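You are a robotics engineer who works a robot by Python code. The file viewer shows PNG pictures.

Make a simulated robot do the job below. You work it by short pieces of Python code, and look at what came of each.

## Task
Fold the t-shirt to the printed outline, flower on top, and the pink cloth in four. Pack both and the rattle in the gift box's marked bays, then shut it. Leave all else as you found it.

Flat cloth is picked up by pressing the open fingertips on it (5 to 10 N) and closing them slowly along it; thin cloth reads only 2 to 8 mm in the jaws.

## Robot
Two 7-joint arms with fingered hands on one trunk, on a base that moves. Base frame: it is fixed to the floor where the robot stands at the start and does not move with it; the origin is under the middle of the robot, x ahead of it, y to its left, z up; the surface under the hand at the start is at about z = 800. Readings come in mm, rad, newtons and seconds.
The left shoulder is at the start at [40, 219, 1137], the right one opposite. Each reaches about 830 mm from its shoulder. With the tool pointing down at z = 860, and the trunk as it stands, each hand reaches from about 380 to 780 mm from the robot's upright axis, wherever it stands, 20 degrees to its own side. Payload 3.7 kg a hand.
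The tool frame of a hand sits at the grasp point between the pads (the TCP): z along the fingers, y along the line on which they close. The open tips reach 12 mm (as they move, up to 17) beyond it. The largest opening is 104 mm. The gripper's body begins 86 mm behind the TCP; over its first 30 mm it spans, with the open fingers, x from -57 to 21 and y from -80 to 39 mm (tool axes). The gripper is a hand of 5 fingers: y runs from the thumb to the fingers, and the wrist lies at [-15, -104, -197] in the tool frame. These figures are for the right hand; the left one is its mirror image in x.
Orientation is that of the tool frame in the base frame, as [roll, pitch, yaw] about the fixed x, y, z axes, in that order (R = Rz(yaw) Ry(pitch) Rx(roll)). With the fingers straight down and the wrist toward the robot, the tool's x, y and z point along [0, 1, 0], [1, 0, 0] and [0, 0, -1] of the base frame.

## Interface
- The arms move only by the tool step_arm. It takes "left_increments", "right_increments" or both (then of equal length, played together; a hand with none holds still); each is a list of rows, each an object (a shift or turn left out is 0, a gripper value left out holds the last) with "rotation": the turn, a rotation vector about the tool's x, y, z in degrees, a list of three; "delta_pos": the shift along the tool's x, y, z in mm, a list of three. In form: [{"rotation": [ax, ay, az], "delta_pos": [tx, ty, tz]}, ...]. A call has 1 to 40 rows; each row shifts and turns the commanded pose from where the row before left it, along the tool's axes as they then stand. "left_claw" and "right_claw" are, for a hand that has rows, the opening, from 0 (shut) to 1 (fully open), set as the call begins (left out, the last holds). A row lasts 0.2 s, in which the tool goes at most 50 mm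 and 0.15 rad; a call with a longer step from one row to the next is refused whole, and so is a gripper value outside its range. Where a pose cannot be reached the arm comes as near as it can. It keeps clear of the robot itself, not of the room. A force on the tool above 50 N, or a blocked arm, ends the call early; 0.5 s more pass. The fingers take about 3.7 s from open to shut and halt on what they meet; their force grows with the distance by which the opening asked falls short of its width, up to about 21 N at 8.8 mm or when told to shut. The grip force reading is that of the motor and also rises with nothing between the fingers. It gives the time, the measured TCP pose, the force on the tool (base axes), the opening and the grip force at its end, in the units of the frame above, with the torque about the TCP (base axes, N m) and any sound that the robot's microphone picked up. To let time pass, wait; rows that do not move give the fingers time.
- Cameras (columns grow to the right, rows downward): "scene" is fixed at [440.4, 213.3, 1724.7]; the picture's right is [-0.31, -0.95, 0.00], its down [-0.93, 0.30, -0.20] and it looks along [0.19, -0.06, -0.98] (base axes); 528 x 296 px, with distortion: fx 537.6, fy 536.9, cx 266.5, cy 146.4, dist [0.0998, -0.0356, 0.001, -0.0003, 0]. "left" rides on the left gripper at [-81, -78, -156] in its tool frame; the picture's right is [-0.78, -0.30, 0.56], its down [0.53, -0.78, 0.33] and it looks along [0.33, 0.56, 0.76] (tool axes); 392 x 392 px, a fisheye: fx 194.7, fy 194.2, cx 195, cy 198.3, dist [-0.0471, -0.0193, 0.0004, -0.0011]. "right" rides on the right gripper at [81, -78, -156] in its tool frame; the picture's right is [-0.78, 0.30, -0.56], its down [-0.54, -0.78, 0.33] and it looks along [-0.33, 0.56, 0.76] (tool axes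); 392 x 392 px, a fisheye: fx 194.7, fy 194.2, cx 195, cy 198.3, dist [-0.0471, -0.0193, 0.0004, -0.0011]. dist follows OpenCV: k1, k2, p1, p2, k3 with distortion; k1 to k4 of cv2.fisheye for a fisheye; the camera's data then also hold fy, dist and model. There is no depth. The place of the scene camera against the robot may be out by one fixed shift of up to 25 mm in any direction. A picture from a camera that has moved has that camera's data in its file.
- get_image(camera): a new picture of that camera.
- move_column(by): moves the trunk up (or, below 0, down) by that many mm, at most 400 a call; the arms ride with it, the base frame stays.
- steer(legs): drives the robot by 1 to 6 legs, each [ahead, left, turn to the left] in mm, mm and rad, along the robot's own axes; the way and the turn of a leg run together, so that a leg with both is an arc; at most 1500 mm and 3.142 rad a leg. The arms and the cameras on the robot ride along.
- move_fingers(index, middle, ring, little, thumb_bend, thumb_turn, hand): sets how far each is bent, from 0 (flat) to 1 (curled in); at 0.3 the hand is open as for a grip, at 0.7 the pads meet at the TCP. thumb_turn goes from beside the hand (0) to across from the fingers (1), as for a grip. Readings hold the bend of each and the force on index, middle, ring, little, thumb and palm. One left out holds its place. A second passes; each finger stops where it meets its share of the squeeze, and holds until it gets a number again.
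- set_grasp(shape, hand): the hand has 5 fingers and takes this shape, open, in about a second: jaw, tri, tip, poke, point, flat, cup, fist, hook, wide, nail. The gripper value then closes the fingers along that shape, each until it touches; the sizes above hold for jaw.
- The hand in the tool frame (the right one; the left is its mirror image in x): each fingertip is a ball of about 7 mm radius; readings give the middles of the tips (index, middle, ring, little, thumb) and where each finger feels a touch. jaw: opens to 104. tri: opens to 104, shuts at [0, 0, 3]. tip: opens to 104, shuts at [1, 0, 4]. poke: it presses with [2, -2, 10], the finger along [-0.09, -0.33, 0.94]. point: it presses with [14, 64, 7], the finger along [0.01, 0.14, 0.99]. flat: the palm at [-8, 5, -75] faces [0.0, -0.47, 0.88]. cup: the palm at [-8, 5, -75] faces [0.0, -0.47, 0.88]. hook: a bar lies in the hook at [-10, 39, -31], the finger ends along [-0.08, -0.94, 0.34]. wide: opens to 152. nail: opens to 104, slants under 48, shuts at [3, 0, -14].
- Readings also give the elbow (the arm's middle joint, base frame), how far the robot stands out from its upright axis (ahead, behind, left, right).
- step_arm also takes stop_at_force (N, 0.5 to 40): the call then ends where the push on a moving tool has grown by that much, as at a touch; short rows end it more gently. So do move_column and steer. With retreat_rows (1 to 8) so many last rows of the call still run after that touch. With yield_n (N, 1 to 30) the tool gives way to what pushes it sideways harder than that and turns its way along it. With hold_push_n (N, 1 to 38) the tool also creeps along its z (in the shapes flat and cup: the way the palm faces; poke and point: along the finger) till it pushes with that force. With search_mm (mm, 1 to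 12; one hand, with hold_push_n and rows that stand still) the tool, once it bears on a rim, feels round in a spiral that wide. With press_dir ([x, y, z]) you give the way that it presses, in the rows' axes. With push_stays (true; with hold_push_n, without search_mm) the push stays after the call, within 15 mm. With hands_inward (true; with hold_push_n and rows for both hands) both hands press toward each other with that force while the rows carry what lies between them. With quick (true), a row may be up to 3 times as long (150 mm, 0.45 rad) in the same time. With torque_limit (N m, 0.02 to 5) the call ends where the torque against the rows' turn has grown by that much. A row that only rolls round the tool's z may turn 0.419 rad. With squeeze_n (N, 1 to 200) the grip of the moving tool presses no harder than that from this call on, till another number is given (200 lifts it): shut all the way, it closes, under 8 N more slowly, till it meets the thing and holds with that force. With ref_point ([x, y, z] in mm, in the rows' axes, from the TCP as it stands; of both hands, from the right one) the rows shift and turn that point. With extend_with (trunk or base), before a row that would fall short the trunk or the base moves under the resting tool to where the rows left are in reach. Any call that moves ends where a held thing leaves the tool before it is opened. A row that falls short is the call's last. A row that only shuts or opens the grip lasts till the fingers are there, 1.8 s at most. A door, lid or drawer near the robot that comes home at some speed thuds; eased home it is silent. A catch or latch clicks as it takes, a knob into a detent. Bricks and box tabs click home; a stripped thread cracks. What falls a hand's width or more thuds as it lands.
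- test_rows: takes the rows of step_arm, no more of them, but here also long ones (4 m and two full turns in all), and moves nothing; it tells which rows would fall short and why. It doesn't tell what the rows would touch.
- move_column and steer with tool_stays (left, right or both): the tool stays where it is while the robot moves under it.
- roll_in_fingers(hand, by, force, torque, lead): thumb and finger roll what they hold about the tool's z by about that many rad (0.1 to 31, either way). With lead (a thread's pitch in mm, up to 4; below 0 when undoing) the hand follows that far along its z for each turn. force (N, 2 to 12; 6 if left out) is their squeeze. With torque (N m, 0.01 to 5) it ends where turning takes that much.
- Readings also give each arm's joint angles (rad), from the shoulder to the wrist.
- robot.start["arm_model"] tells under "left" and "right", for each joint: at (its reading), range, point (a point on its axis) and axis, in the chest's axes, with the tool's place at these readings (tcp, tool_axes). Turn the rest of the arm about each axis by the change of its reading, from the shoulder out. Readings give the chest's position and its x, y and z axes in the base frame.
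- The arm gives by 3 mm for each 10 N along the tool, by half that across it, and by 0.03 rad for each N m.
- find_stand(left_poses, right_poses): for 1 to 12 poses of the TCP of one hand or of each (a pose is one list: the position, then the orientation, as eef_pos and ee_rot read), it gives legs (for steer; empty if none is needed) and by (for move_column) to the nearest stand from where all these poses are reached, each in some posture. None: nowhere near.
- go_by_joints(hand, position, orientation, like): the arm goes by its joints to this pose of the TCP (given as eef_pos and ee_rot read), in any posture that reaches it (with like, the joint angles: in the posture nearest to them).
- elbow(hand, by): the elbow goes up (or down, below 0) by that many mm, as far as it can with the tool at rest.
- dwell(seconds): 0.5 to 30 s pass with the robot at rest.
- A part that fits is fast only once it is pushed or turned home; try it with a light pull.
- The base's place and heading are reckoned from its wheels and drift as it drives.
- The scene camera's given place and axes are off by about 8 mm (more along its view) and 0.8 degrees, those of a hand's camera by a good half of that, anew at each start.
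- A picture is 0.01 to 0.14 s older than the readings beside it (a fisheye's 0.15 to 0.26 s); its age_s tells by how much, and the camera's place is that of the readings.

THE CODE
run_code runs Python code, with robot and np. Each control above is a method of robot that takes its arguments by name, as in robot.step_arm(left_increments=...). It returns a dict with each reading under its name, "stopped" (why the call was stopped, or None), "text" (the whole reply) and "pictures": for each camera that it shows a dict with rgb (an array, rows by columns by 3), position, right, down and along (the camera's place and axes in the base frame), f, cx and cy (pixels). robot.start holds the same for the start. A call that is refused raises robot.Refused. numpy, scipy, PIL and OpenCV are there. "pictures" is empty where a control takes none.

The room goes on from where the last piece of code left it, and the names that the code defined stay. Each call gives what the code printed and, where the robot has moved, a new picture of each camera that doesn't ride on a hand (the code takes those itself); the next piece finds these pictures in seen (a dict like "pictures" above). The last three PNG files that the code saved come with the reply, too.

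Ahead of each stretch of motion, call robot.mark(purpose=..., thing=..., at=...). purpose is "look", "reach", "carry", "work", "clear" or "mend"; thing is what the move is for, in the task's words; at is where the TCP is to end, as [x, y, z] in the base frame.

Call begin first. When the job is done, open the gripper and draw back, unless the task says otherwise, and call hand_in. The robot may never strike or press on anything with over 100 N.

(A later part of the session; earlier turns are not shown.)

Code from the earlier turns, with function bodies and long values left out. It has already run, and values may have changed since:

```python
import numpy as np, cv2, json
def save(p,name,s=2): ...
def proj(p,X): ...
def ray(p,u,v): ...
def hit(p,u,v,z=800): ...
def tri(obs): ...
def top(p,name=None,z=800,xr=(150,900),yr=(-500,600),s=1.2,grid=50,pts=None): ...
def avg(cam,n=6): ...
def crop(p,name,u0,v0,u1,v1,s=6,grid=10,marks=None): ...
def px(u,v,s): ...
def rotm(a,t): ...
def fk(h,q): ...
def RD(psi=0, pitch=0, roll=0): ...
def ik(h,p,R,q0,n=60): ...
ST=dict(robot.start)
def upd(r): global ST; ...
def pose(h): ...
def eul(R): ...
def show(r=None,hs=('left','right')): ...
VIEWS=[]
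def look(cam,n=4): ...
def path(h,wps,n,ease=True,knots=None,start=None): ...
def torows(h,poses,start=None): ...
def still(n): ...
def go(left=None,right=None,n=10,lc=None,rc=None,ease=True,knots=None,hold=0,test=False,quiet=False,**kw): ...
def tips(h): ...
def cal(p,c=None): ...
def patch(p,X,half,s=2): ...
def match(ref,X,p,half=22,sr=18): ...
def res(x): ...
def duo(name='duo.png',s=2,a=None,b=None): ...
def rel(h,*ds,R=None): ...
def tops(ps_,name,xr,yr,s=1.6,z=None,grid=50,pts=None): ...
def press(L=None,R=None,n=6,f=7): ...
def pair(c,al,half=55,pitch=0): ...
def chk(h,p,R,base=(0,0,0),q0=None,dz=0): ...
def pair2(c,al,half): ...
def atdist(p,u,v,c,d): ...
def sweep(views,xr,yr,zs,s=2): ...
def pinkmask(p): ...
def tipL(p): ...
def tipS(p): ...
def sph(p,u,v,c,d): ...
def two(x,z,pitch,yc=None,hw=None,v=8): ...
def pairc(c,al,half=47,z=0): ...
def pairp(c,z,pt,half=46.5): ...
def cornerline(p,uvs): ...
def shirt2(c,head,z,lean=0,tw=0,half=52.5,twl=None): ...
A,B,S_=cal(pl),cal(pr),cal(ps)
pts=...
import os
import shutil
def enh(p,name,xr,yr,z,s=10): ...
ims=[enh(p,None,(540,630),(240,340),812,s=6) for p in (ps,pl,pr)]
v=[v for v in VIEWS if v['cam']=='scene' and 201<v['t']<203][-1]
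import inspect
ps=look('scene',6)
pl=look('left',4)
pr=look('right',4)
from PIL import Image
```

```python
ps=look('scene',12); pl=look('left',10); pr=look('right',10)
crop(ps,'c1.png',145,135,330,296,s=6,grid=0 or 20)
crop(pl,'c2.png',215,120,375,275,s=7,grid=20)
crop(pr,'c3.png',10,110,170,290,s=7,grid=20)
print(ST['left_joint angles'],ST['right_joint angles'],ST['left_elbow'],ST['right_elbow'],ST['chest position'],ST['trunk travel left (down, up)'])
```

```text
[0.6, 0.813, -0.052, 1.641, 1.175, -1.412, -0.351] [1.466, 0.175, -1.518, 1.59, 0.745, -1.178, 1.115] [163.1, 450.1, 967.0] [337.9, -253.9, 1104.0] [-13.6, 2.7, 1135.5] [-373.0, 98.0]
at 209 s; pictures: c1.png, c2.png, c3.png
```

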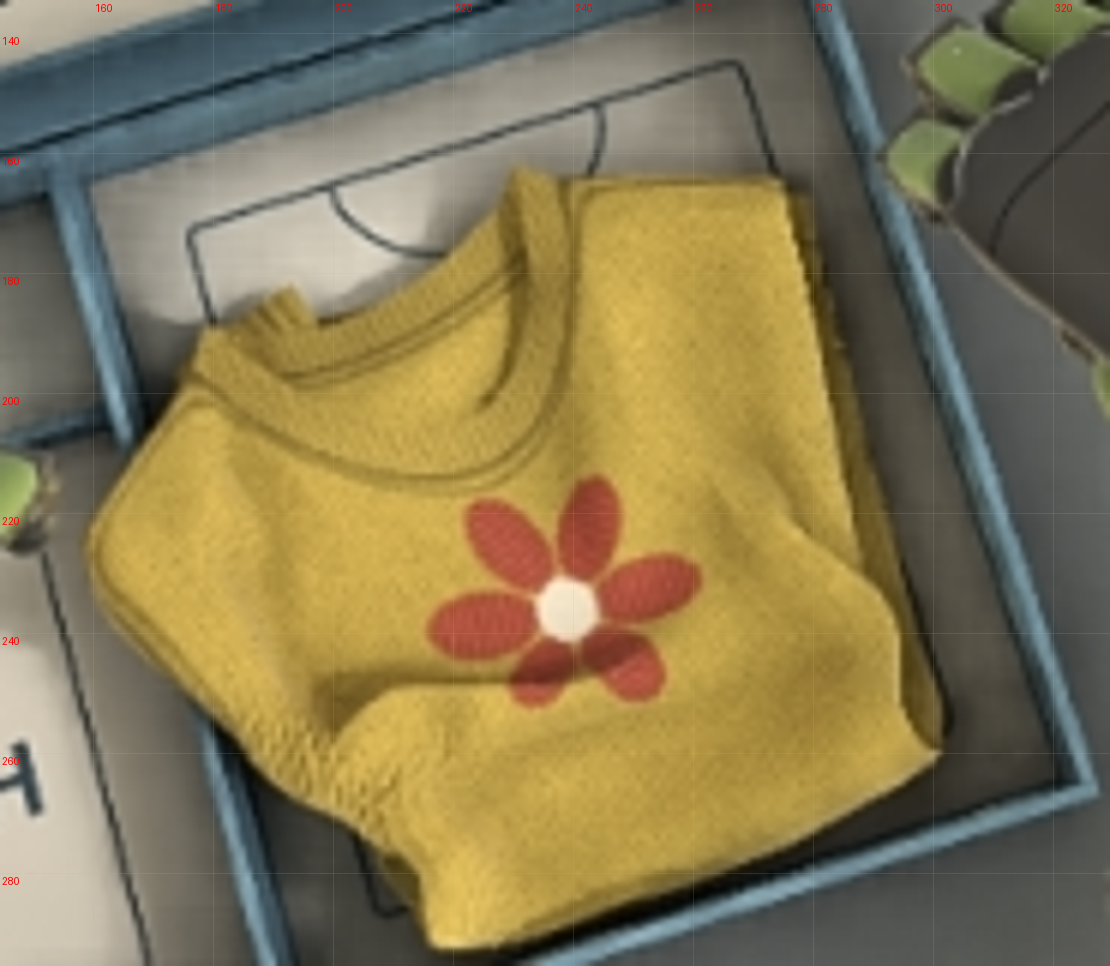

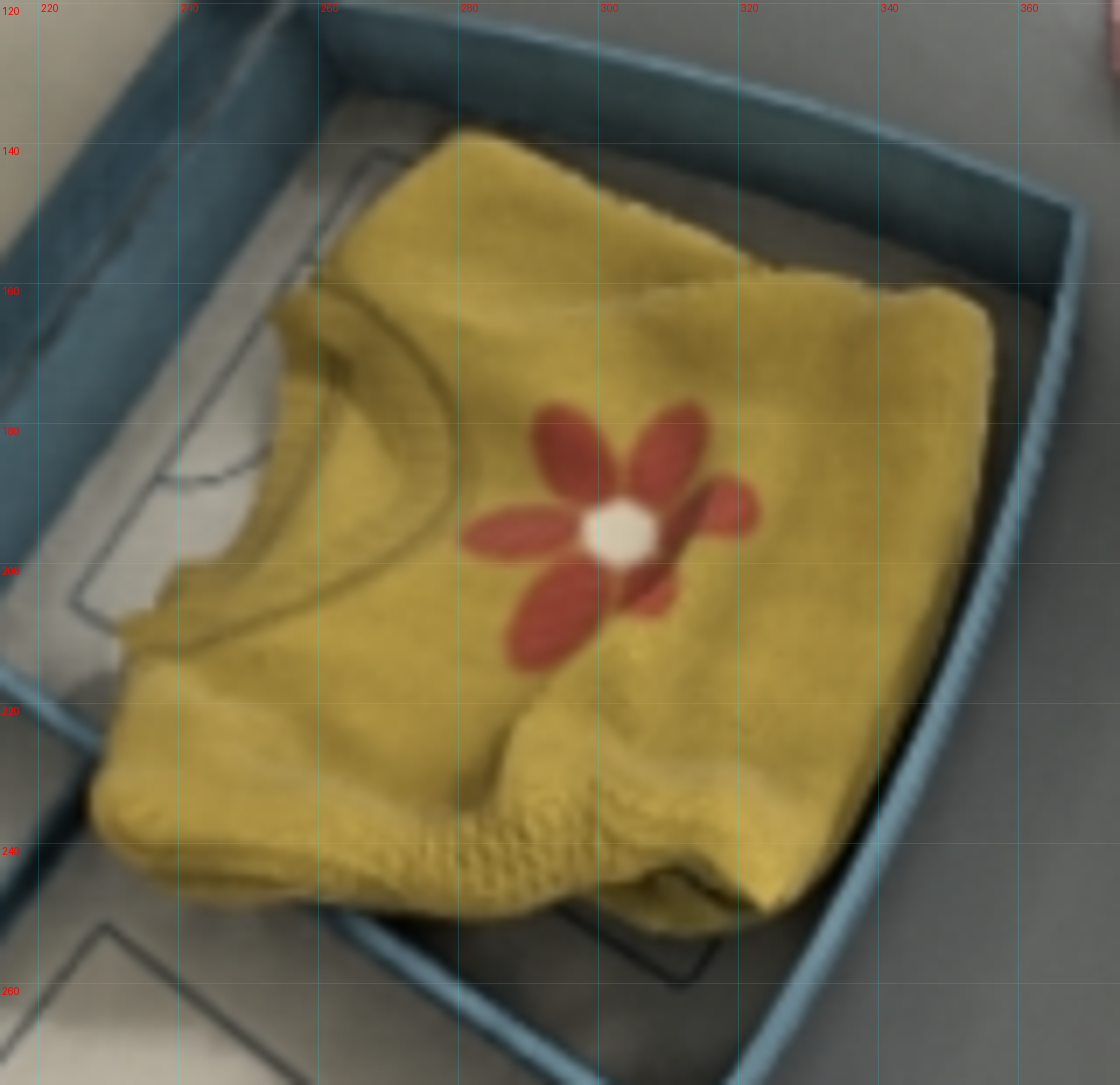

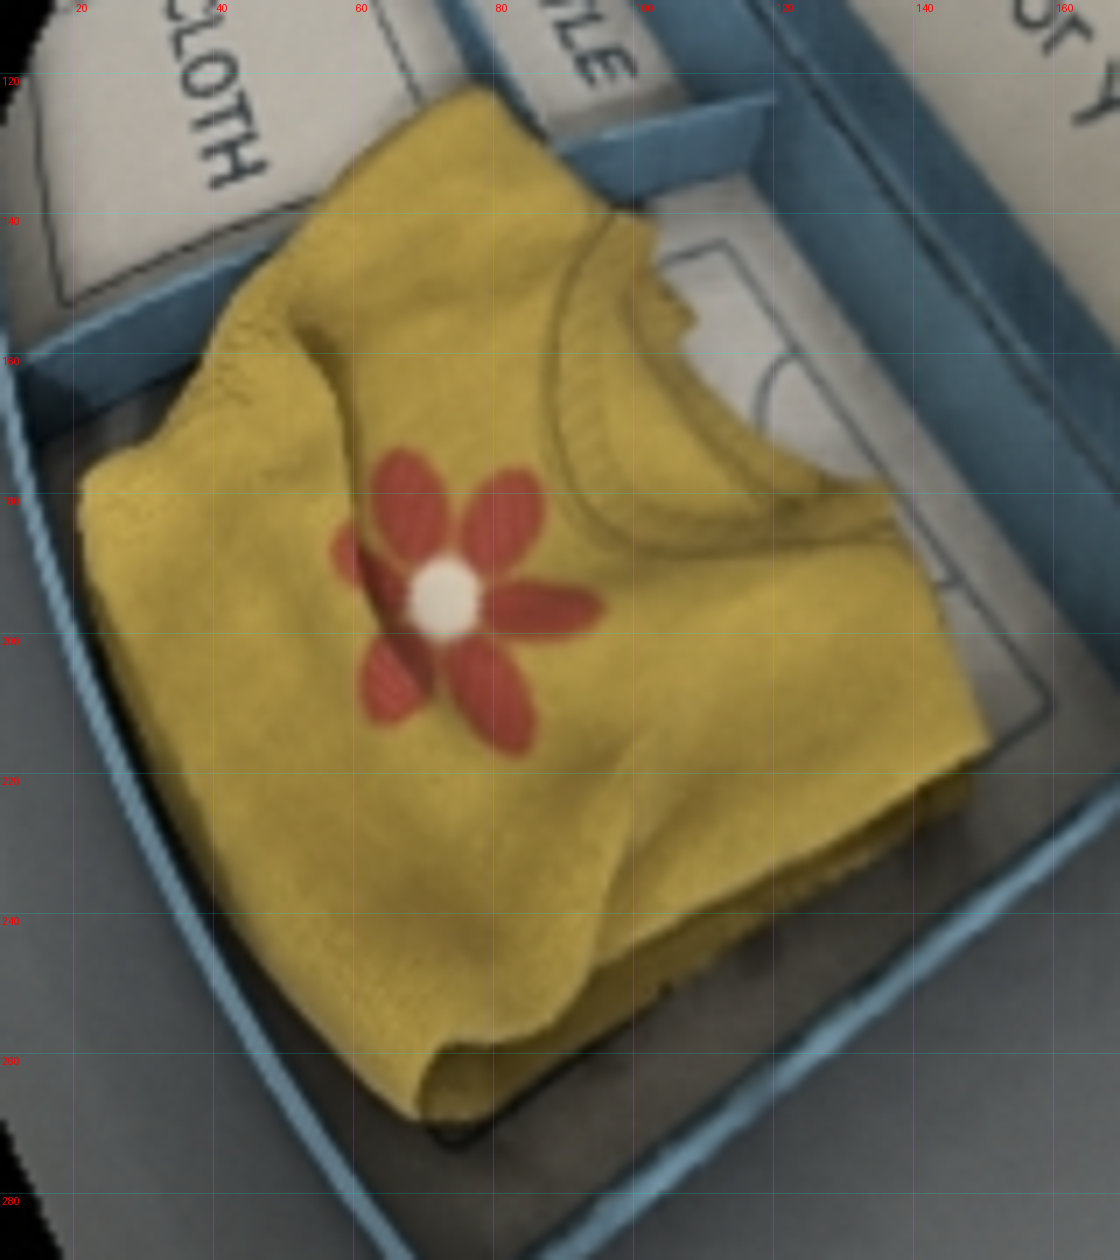

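```python
print(type(VIEWS), len(VIEWS))
try:
    print([ (k if isinstance(VIEWS,dict) else i) for i,k in enumerate(VIEWS)][:200])
except Exception as e: print(e)
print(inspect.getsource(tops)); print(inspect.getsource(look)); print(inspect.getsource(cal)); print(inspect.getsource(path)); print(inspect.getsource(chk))
p0=robot.start['pictures']['scene']
Image.fromarray(np.asarray(p0['rgb']).astype(np.uint8)).resize((1584,888),Image.BICUBIC).save('s0.png')
```

```text
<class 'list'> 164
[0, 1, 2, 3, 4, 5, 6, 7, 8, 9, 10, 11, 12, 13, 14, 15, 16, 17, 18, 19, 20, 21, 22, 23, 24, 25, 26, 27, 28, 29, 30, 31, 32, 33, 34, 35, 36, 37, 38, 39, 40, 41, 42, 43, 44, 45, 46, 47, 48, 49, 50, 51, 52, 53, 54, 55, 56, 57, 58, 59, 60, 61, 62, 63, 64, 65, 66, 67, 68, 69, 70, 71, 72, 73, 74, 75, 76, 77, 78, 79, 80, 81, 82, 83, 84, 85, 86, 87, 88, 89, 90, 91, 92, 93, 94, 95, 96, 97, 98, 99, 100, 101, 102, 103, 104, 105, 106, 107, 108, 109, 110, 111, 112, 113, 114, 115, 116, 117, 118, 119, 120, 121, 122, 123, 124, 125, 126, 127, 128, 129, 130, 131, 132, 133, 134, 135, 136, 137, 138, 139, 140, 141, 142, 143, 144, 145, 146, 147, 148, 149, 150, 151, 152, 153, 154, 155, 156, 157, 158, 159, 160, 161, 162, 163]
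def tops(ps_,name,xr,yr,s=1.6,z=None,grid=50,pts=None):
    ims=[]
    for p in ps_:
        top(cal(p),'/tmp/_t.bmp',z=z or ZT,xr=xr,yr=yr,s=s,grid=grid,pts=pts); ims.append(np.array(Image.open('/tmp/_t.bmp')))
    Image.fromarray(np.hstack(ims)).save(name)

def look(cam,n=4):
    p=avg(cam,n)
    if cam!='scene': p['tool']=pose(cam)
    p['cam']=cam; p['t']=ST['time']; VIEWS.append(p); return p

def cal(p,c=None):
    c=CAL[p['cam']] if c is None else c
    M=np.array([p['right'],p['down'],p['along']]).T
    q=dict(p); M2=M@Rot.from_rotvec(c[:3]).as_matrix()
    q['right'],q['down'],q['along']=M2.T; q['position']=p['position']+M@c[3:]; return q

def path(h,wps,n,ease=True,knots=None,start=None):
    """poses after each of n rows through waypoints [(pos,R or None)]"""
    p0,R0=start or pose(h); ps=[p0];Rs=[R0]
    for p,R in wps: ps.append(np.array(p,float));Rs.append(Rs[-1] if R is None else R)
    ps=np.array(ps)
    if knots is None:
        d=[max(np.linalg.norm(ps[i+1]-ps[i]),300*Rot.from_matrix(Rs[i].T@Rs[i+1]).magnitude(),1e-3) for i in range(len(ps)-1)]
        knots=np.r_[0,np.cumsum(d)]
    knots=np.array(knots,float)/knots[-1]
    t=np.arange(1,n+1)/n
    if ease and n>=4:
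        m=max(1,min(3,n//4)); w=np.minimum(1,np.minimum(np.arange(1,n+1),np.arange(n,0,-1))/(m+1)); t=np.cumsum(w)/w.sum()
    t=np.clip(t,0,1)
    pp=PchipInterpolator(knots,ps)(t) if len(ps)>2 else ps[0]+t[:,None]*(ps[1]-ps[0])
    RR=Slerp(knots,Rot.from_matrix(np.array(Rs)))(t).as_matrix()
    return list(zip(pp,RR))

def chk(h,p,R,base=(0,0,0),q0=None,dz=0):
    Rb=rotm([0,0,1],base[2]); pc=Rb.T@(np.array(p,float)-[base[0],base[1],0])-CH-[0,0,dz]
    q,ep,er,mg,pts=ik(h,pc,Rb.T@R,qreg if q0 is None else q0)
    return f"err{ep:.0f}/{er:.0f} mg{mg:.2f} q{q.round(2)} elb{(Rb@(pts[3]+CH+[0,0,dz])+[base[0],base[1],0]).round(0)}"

at 209 s; pictures: s0.png
```

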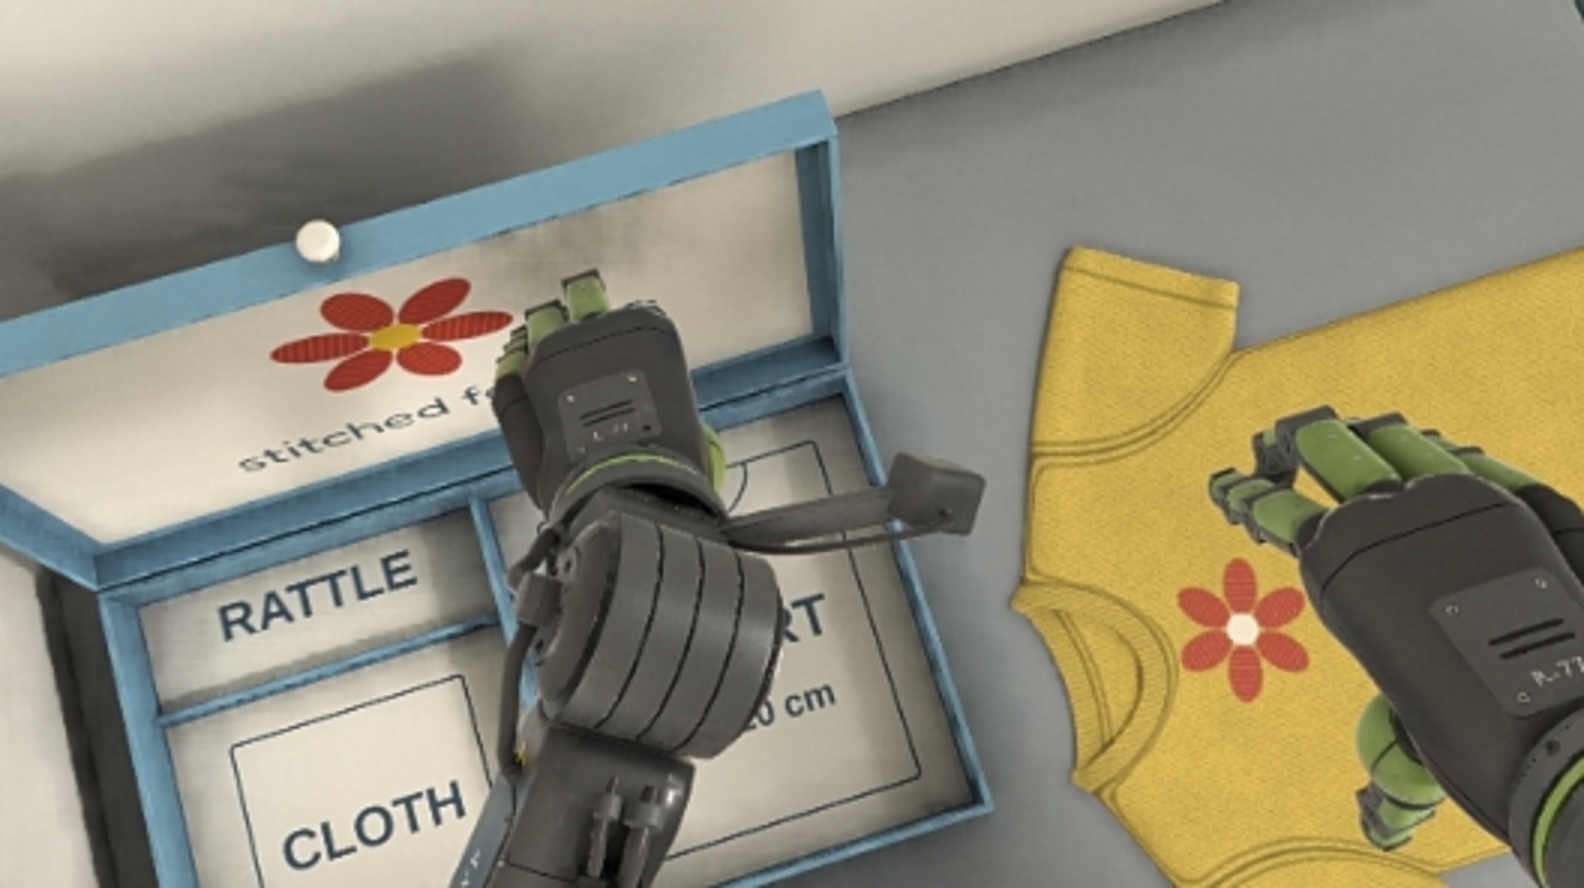

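```python
q0=dict(p0); q0['cam']='scene'; q0=cal(q0)
P={'collarA':(1010,603),'seamA':(1026,578),'shoulderA':(1033,458),'cuffTop':(1071,247),'cuffBot':(1239,283),'armpit':(1234,350),'collarB':(1074,775),'seamB':(1096,795),'flower':(1243,628),'backneck':(1060,680),'armpitB':(1440,872),'side':(1584,246)}
W={k:hit(q0,(u+0.5)/3-0.5,(v+0.5)/3-0.5,802)[:2] for k,(u,v) in P.items()}
c=(W['collarA']+W['collarB'])/2; ex=W['collarA']-W['collarB']; ex/=np.linalg.norm(ex); ey=np.array([ex[1],-ex[0]])
for k,w in W.items(): print(k,w.round(0),'lat',round((w-c)@ex),'down',round((w-c)@ey))
print([(i,v['cam'],round(v['t'])) for i,v in enumerate(VIEWS) if v['cam']=='scene'])
```

```text
collarA [495.  69.] lat 49 down 0
seamA [506.  55.] lat 60 down 13
shoulderA [569.  28.] lat 123 down 41
cuffTop [680. -36.] lat 233 down 106
cuffBot [ 628. -120.] lat 181 down 190
armpit [ 592. -103.] lat 145 down 172
collarB [397.  68.] lat -49 down 0
seamB [383.  61.] lat -63 down 7
flower [442. -48.] lat -5 down 117
backneck [447.  57.] lat 1 down 11
armpitB [290. -98.] lat -157 down 165
side [ 585. -312.] lat 138 down 381
[(0, 'scene', 0), (6, 'scene', 8), (13, 'scene', 19), (18, 'scene', 28), (31, 'scene', 48), (44, 'scene', 80), (59, 'scene', 101), (63, 'scene', 107), (65, 'scene', 107), (67, 'scene', 107), (69, 'scene', 107), (71, 'scene', 107), (73, 'scene', 107), (75, 'scene', 107), (101, 'scene', 136), (104, 'scene', 141), (107, 'scene', 145), (110, 'scene', 147), (113, 'scene', 151), (116, 'scene', 151), (124, 'scene', 166), (129, 'scene', 180), (130, 'scene', 180), (140, 'scene', 193), (148, 'scene', 202), (153, 'scene', 209), (156, 'scene', 209), (157, 'scene', 209), (158, 'scene', 209), (161, 'scene', 209)]
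at 209 s; pictures: none, as the robot has not moved
```

```python
robot.mark(purpose='mend',thing='t-shirt',at=[585,310,822])
r=upd(robot.set_grasp(shape='tri',hand='left'))
show(r,['left'])
print(r['left_bend'],r['left_fingertips'])
p,R=pose('left')
print(((np.array(r['left_fingertips'])-p)@R).round(0) if np.abs(np.array(r['left_fingertips'])).max()>300 else '')
pl=look('left',3); pr=look('right',3); duo()
```

```text
t 210.0 stopped None
  left [525.2 360.  945.2] psi -30 z [ 0.15 -0.08 -0.99] F [0.3, -0.1, -0.2] w 95.2 gf 0.0 ff [0.0, 0.0, 0.0, 0.0, 0.0, 0.0] 
      q [0.604, 0.813, -0.054, 1.637, 1.175, -1.412, -0.353] elb [164.1, 449.1, 966.8]
[0.32, 0.31, 0.92, 0.92, 0.35, 0.98] [[-8.9, 57.3, 3.3], [9.5, 58.2, 3.5], [24.7, -7.5, -51.5], [36.2, -7.8, -55.6], [0.3, -58.5, 1.9]]

at 210 s; pictures: scene, duo.png
```

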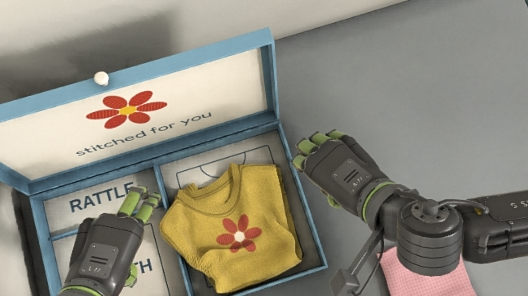

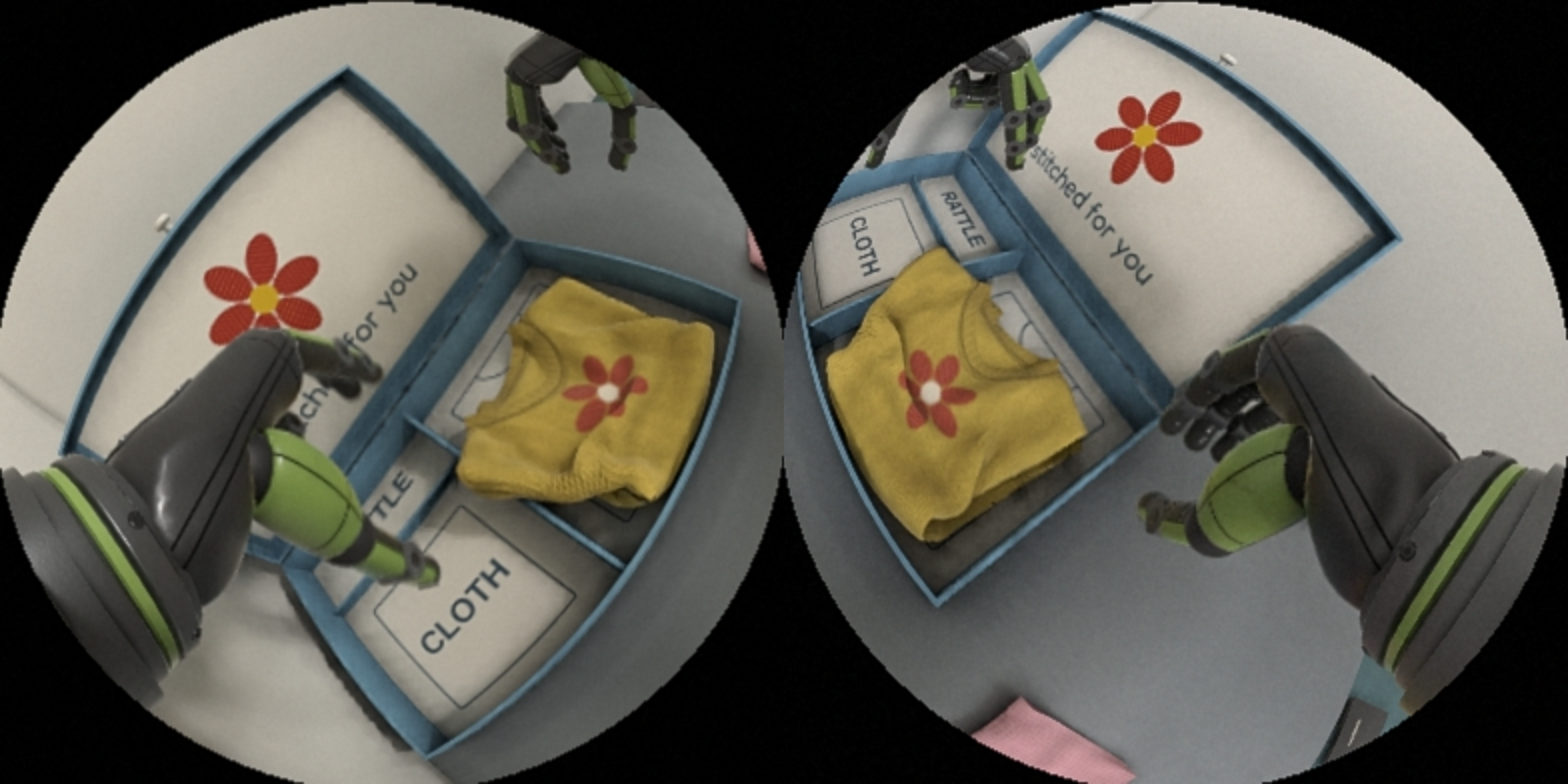

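```python
L=[((584,308,872),RD(0,3))]; Rr=[((510,10,930),RD(45,18))]
go(L,Rr,n=9,test=True)
r=go(L,Rr,n=9,lc=0.36)
print(tips('left').round(0))
ps=look('scene',6); pl=look('left',8); pr=look('right',8); duo()
```

```text
TEST every row is in reach
left fingertips at the last pose, as now bent (base frame): [[643.0, 299.0, 873.0], [643.0, 317.0, 872.0], [574.0, 333.0, 928.0], [572.0, 344.0, 933.0], [526.0, 307.0, 867.0]]
right fingertips at the last pose, as now bent (base frame): [[522.0, 30.0, 933.0], [534.0, 18.0, 933.0], [545.0, 5.0, 937.0], [554.0, -7.0, 949.0], [494.0, -6.0, 920.0]]
t 214.8 stopped None
  left [583.9 307.1 872.2] psi 0 z [ 0.05 -0.   -1.  ] F [0.2, 0.2, -0.2] w 36.7 gf 0.2 ff [0.0, 0.1, 0.0, 0.0, 0.1, 0.0] 
      q [0.686, 0.567, -0.305, 1.571, 0.541, -1.393, 0.267] elb [209.9, 385.1, 938.0]
  right [509.3   9.3 930.5] psi 45 z [ 0.22  0.22 -0.95] F [0.2, 0.2, -0.2] w 32.6 gf 0.1 ff [0.1, 0.0, 0.0, 0.1, 0.0, 0.1] 
      q [1.422, 0.618, -1.543, 1.861, 0.86, -0.728, 0.731] elb [290.8, -386.0, 1095.9]
  >> ["left joints allow a turn about the tool's z of: [1.571, -2.269]", "right joints allow a turn about the tool's z of: [2.618, -0.349]"]
[[610. 298. 870.]
 [610. 316. 870.]
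 [574. 332. 927.]
 [571. 343. 932.]
 [557. 307. 867.]]
at 215 s; pictures: scene, duo.png
```

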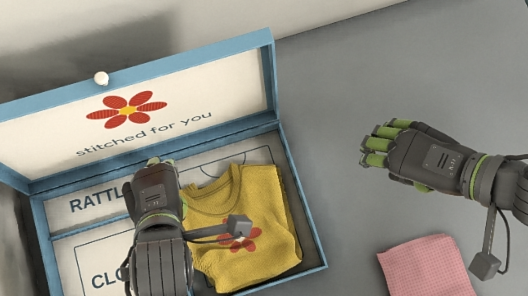

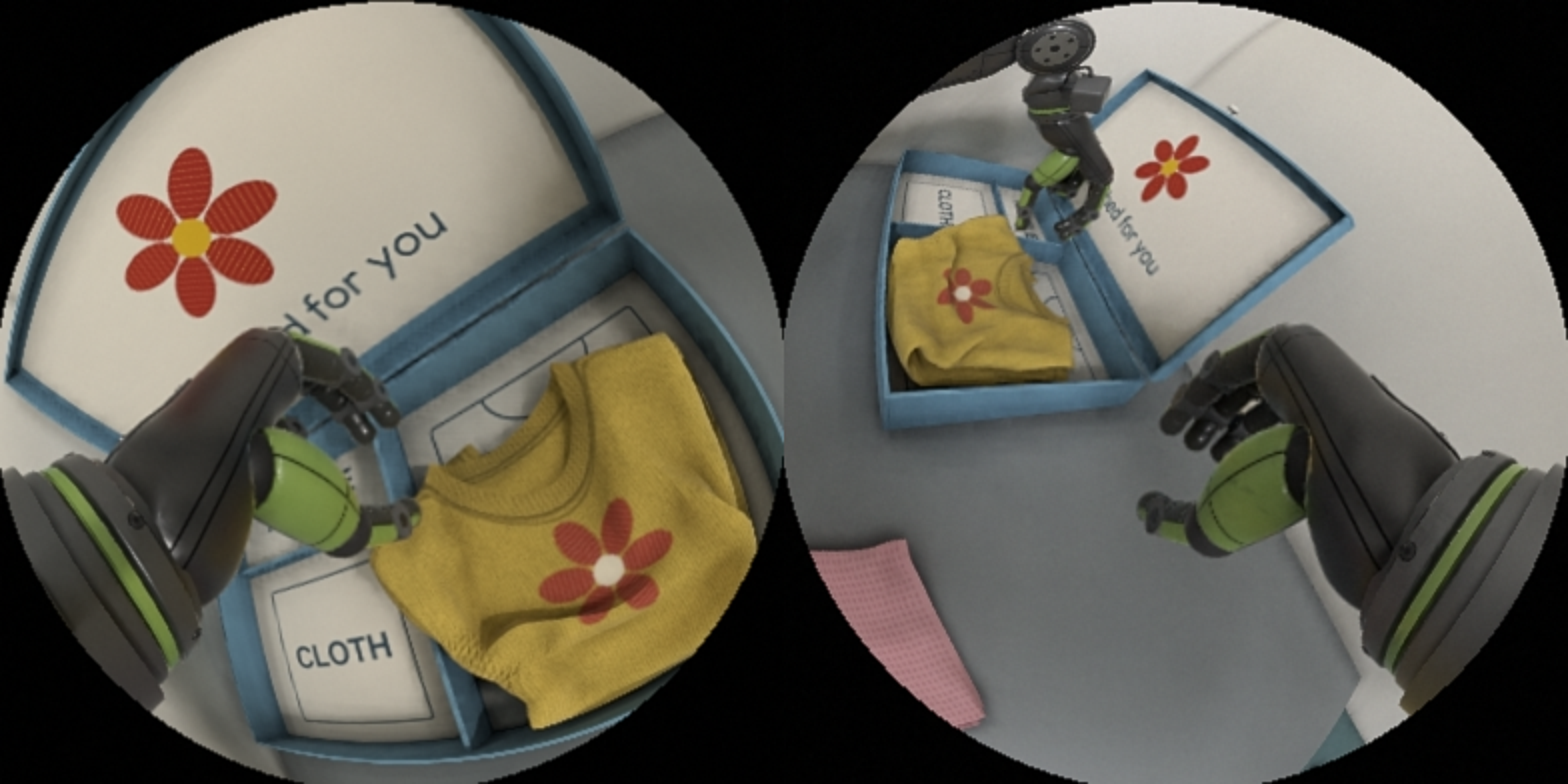

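```python
cl=cal(pl)
for k,X in {'collarL':(592,310,826),'seamL':(582,316,829),'tab':(599,286,810),'collarR':(610,216,819),'idx':tips('left')[0],'mid':tips('left')[1],'th':tips('left')[4]}.items():
    print(k,np.round(proj(cl,np.array(X,float)),1))
crop(pl,'c2.png',170,180,290,290,s=9,grid=10)
```

```text
collarL [211.4 235.4]
seamL [208.5 244.5]
tab [231.9 224.1]
collarR [274.5 183.8]
idx [194.  206.3]
mid [180.7 214.5]
th [202.8 256.8]
at 215 s; pictures: c2.png
```

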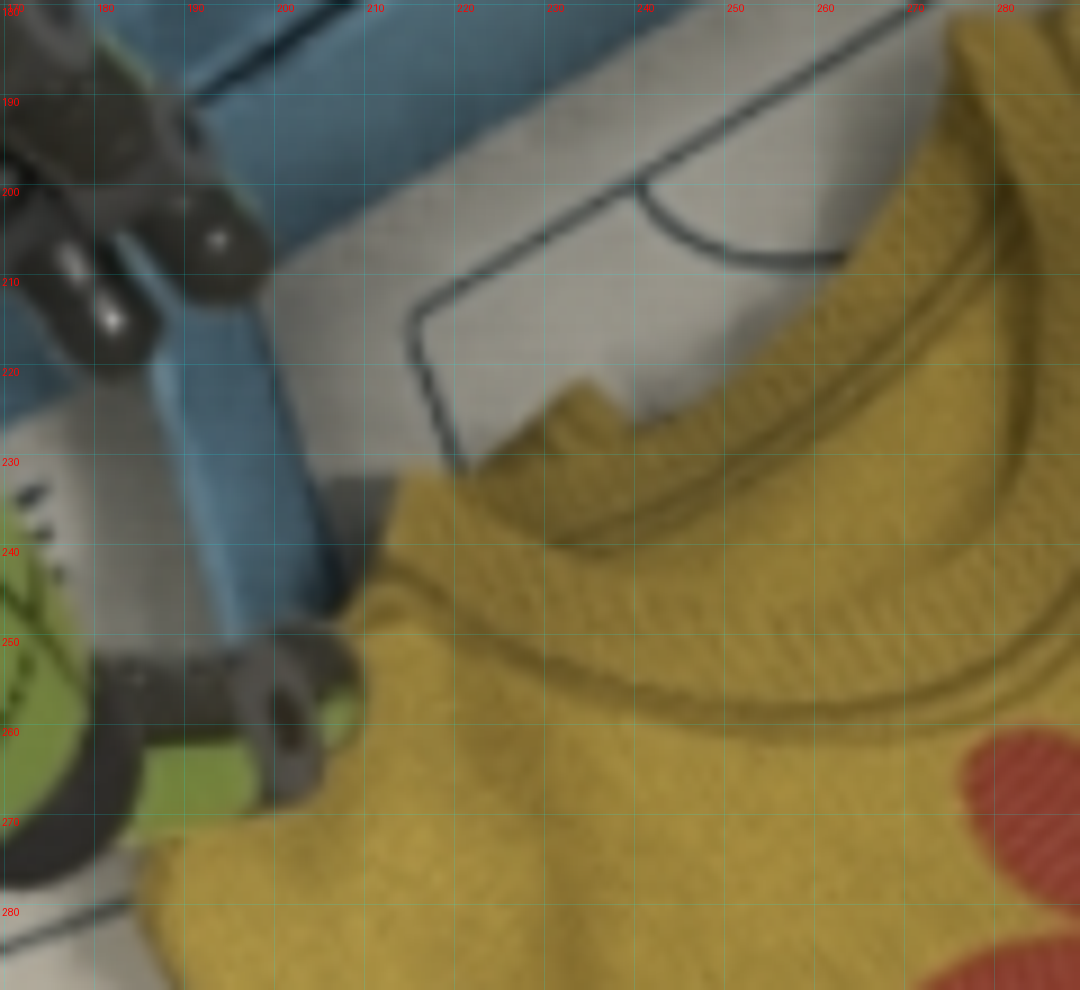

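```python
r=go([((590,310,833),RD(0,3))],None,n=5,stop_at_force=6)
pl0=look('left',5)
r=go([],None,n=8,lc=0)
print(tips('left').round(0))
ps=look('scene',4); pl=look('left',6); pr=look('right',6)
crop(pl0,'c1.png',150,170,280,300,s=7,grid=10)
crop(pl,'c2.png',150,170,280,300,s=7,grid=10)
crop(pr,'c3.png',60,90,170,200,s=8,grid=10)
```

```text
t 216.7 stopped None
  left [590.4 309.9 832.7] psi -0 z [ 0.05  0.   -1.  ] F [-0.1, -0.1, 0.4] w 36.7 gf 0.2 ff [0.0, 0.0, 0.0, 0.0, 0.1, 0.0] 
      q [0.641, 0.55, -0.319, 1.496, 0.522, -1.281, 0.234] elb [202.1, 380.0, 928.2]
  >> ["left joints allow a turn about the tool's z of: [1.396, -2.094]"]
t 220.7 stopped None
  left [590.3 310.  832.9] psi -0 z [ 0.05  0.   -1.  ] F [-0.2, -0.2, 0.2] w 0.0 gf 21.2 ff [0.1, 0.0, 0.0, 0.0, 0.0, 0.0] 
      q [0.641, 0.55, -0.319, 1.497, 0.52, -1.281, 0.234] elb [202.1, 380.0, 928.2]
  >> ["left joints allow a turn about the tool's z of: [1.396, -2.094]"]
[[591. 300. 829.]
 [590. 319. 828.]
 [583. 334. 898.]
 [582. 347. 903.]
 [590. 309. 830.]]
at 221 s; pictures: scene, c1.png, c2.png, c3.png
```

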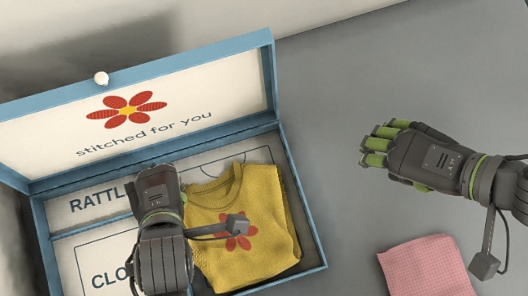

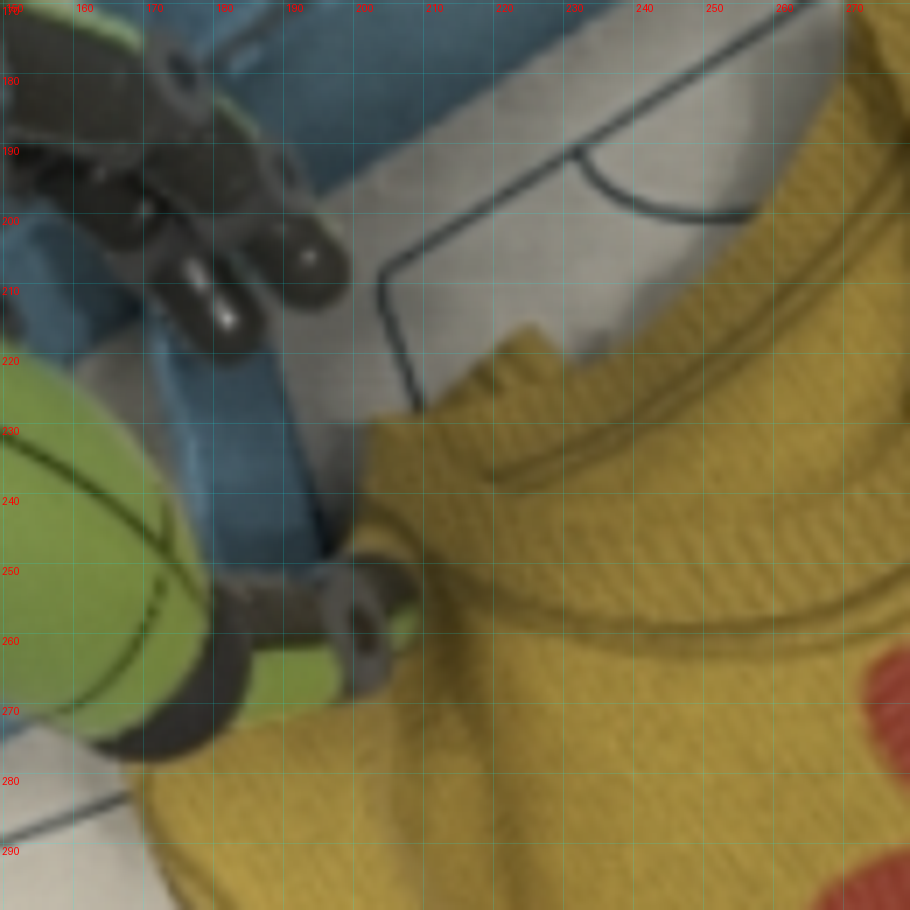

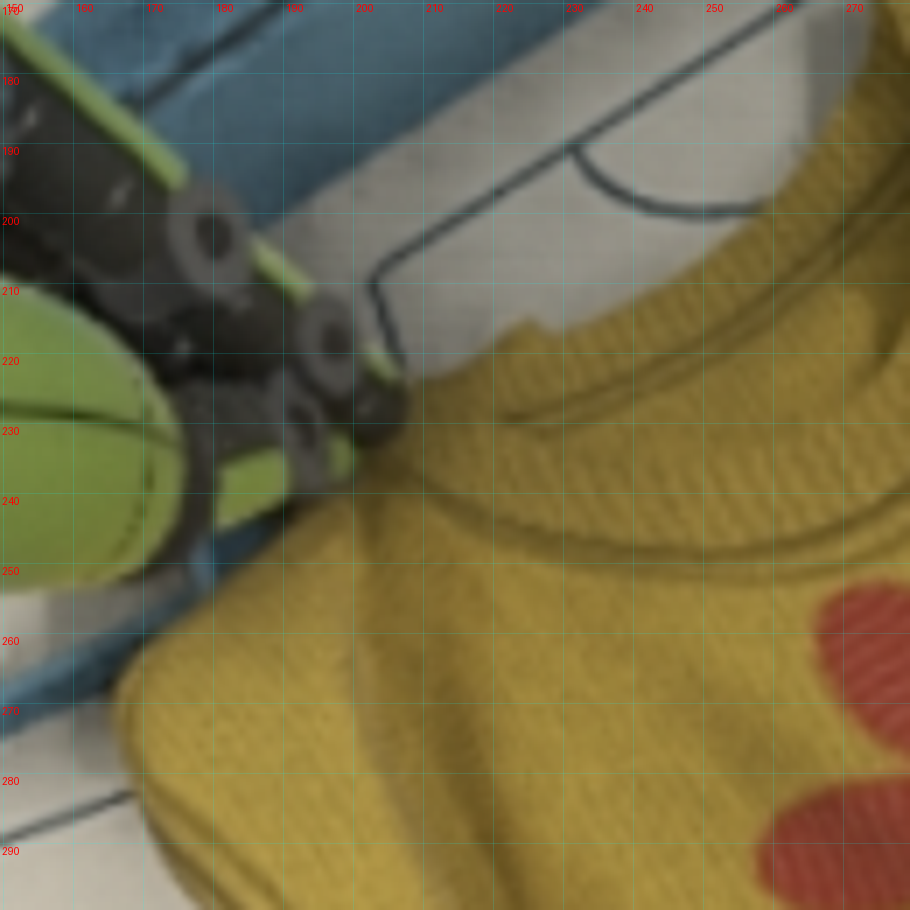

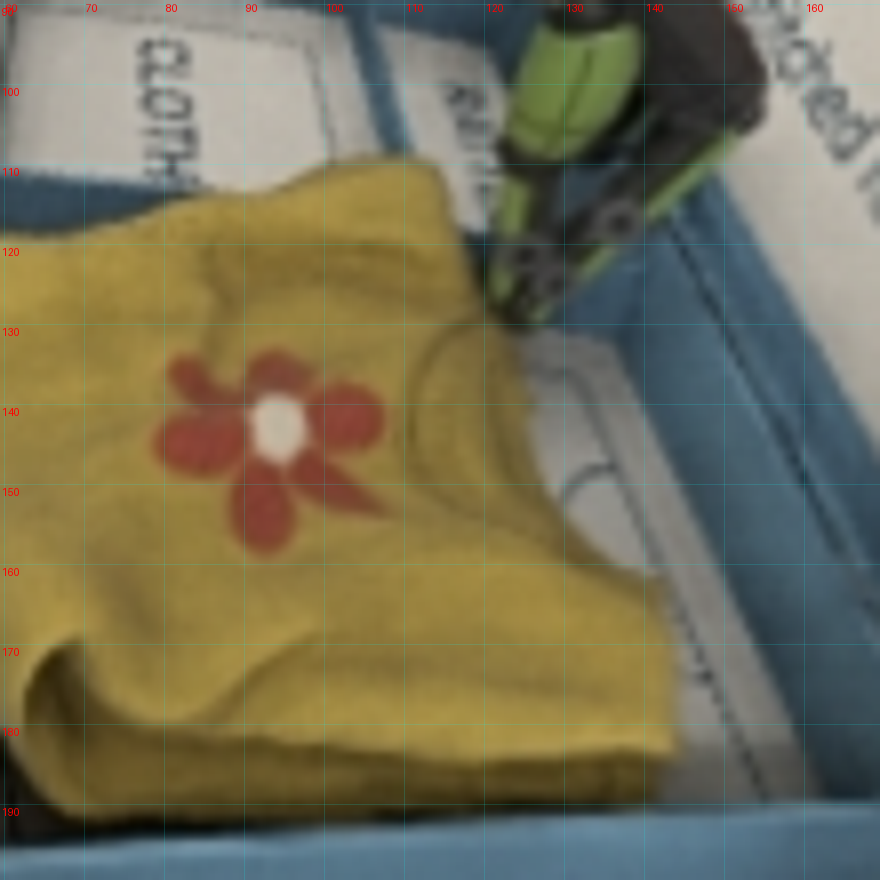

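```python
r=go([((580,285,905),RD(0,3))],None,n=6)
ps=look('scene',4); pl=look('left',6); pr=look('right',6)
duo()
crop(pr,'c3.png',35,70,170,205,s=7,grid=10)
```

```text
t 222.4 stopped None
  left [579.5 285.1 905.2] psi 0 z [ 0.05 -0.   -1.  ] F [0.5, 0.0, -0.4] w 0.0 gf 2.9 ff [0.0, 0.0, 0.0, 0.1, 0.0, 0.0] 
      q [0.749, 0.539, -0.325, 1.627, 0.527, -1.506, 0.311] elb [224.8, 377.2, 947.0]
  >> ["left joints allow a turn about the tool's z of: [1.745, -1.222]"]
at 222 s; pictures: scene, duo.png, c3.png
```

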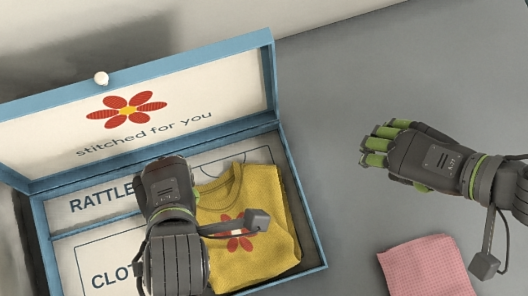

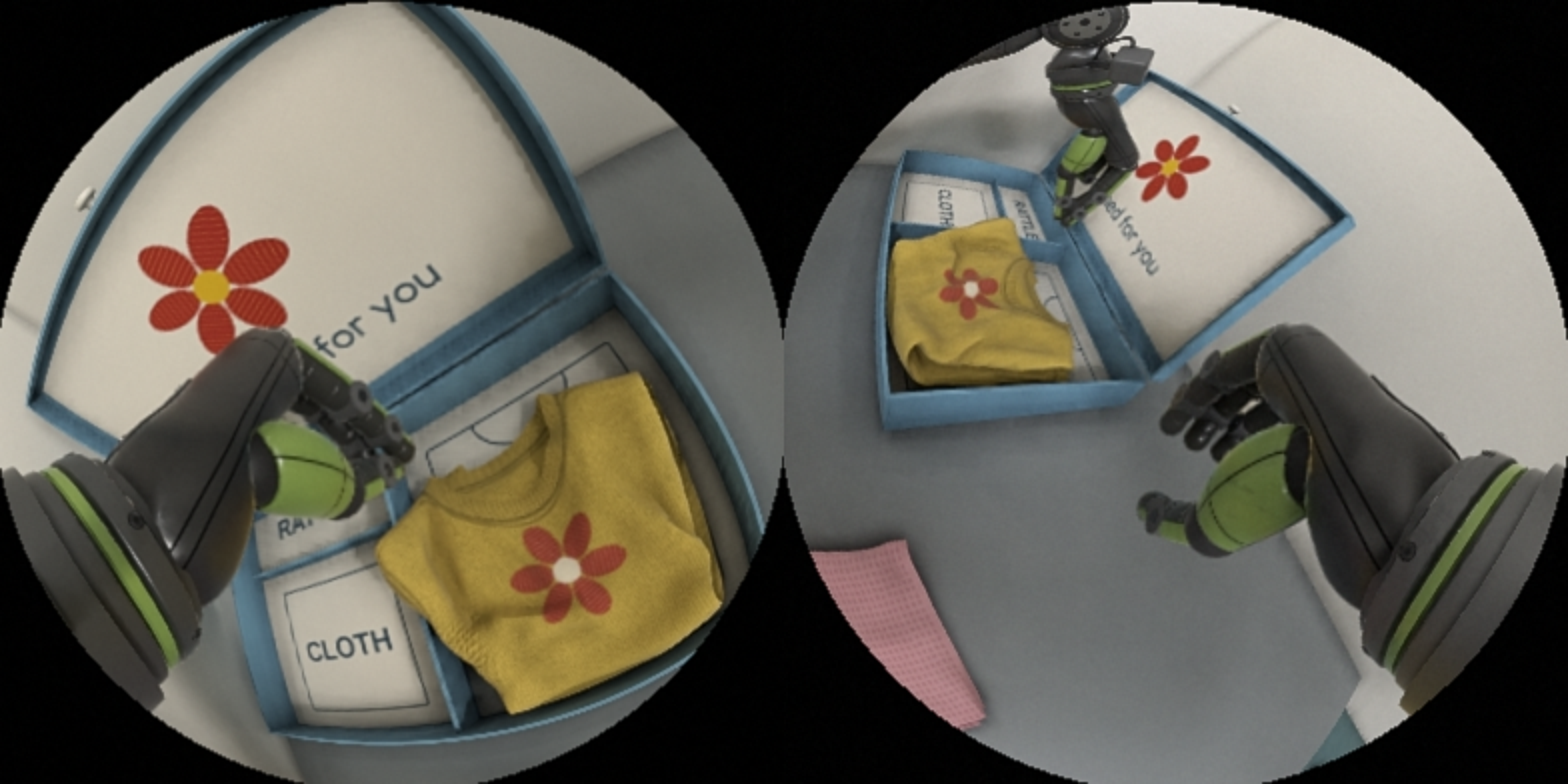

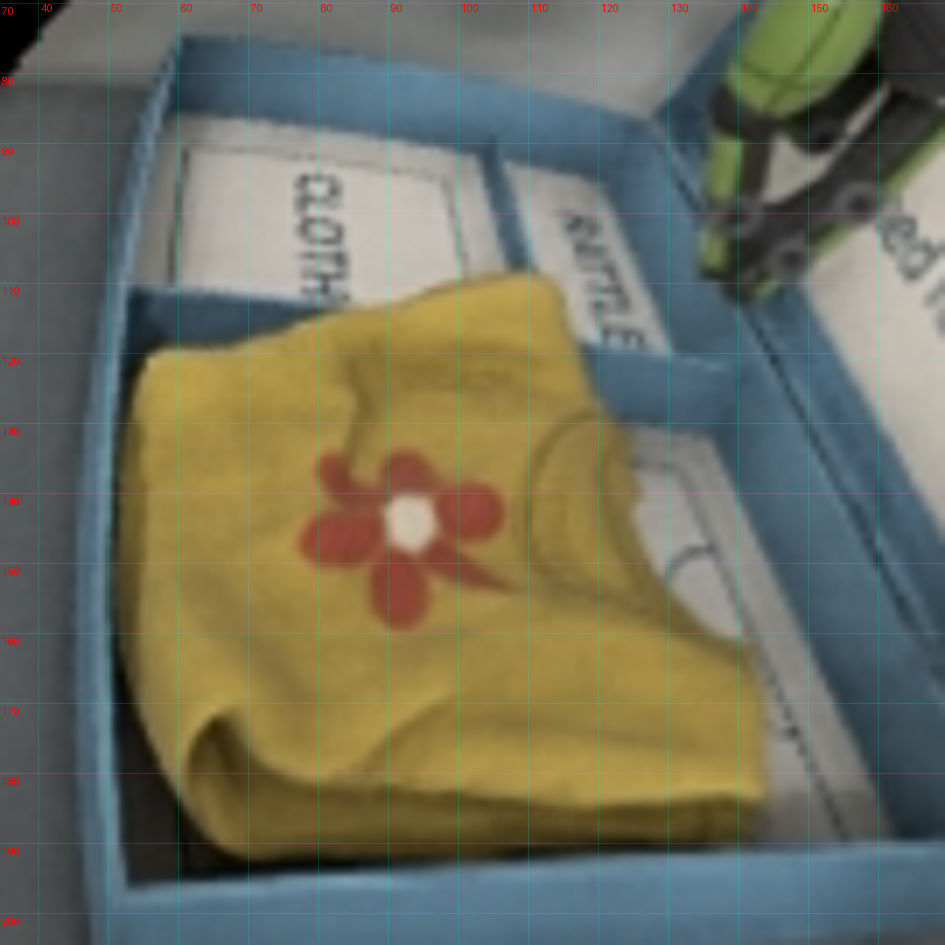

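```python
r=upd(robot.set_grasp(shape='tip',hand='left'))
show(r,['left']); print(r['left_bend'],r['left_fingertips'])
pl=look('left',8); pr=look('right',8)
crop(pl,'c2.png',170,190,290,310,s=8,grid=10)
crop(pr,'c3.png',85,100,155,170,s=12,grid=10)
```

```text
t 223.3 stopped None
  left [579.8 285.2 905.1] psi 0 z [ 0.05 -0.   -1.  ] F [0.5, 0.0, -0.3] w 94.2 gf 0.1 ff [0.0, 0.0, 0.0, 0.0, 0.0, 0.0] 
      q [0.749, 0.539, -0.323, 1.627, 0.527, -1.506, 0.311] elb [224.8, 377.2, 947.0]
[0.33, 0.91, 0.96, 0.98, 0.34, 0.98] [[-4.2, 53.9, 3.6], [10.5, -4.0, -43.9], [24.9, -8.7, -56.7], [35.6, -7.3, -65.0], [-1.6, -57.7, 1.9]]
at 225 s; pictures: scene, c2.png, c3.png
```

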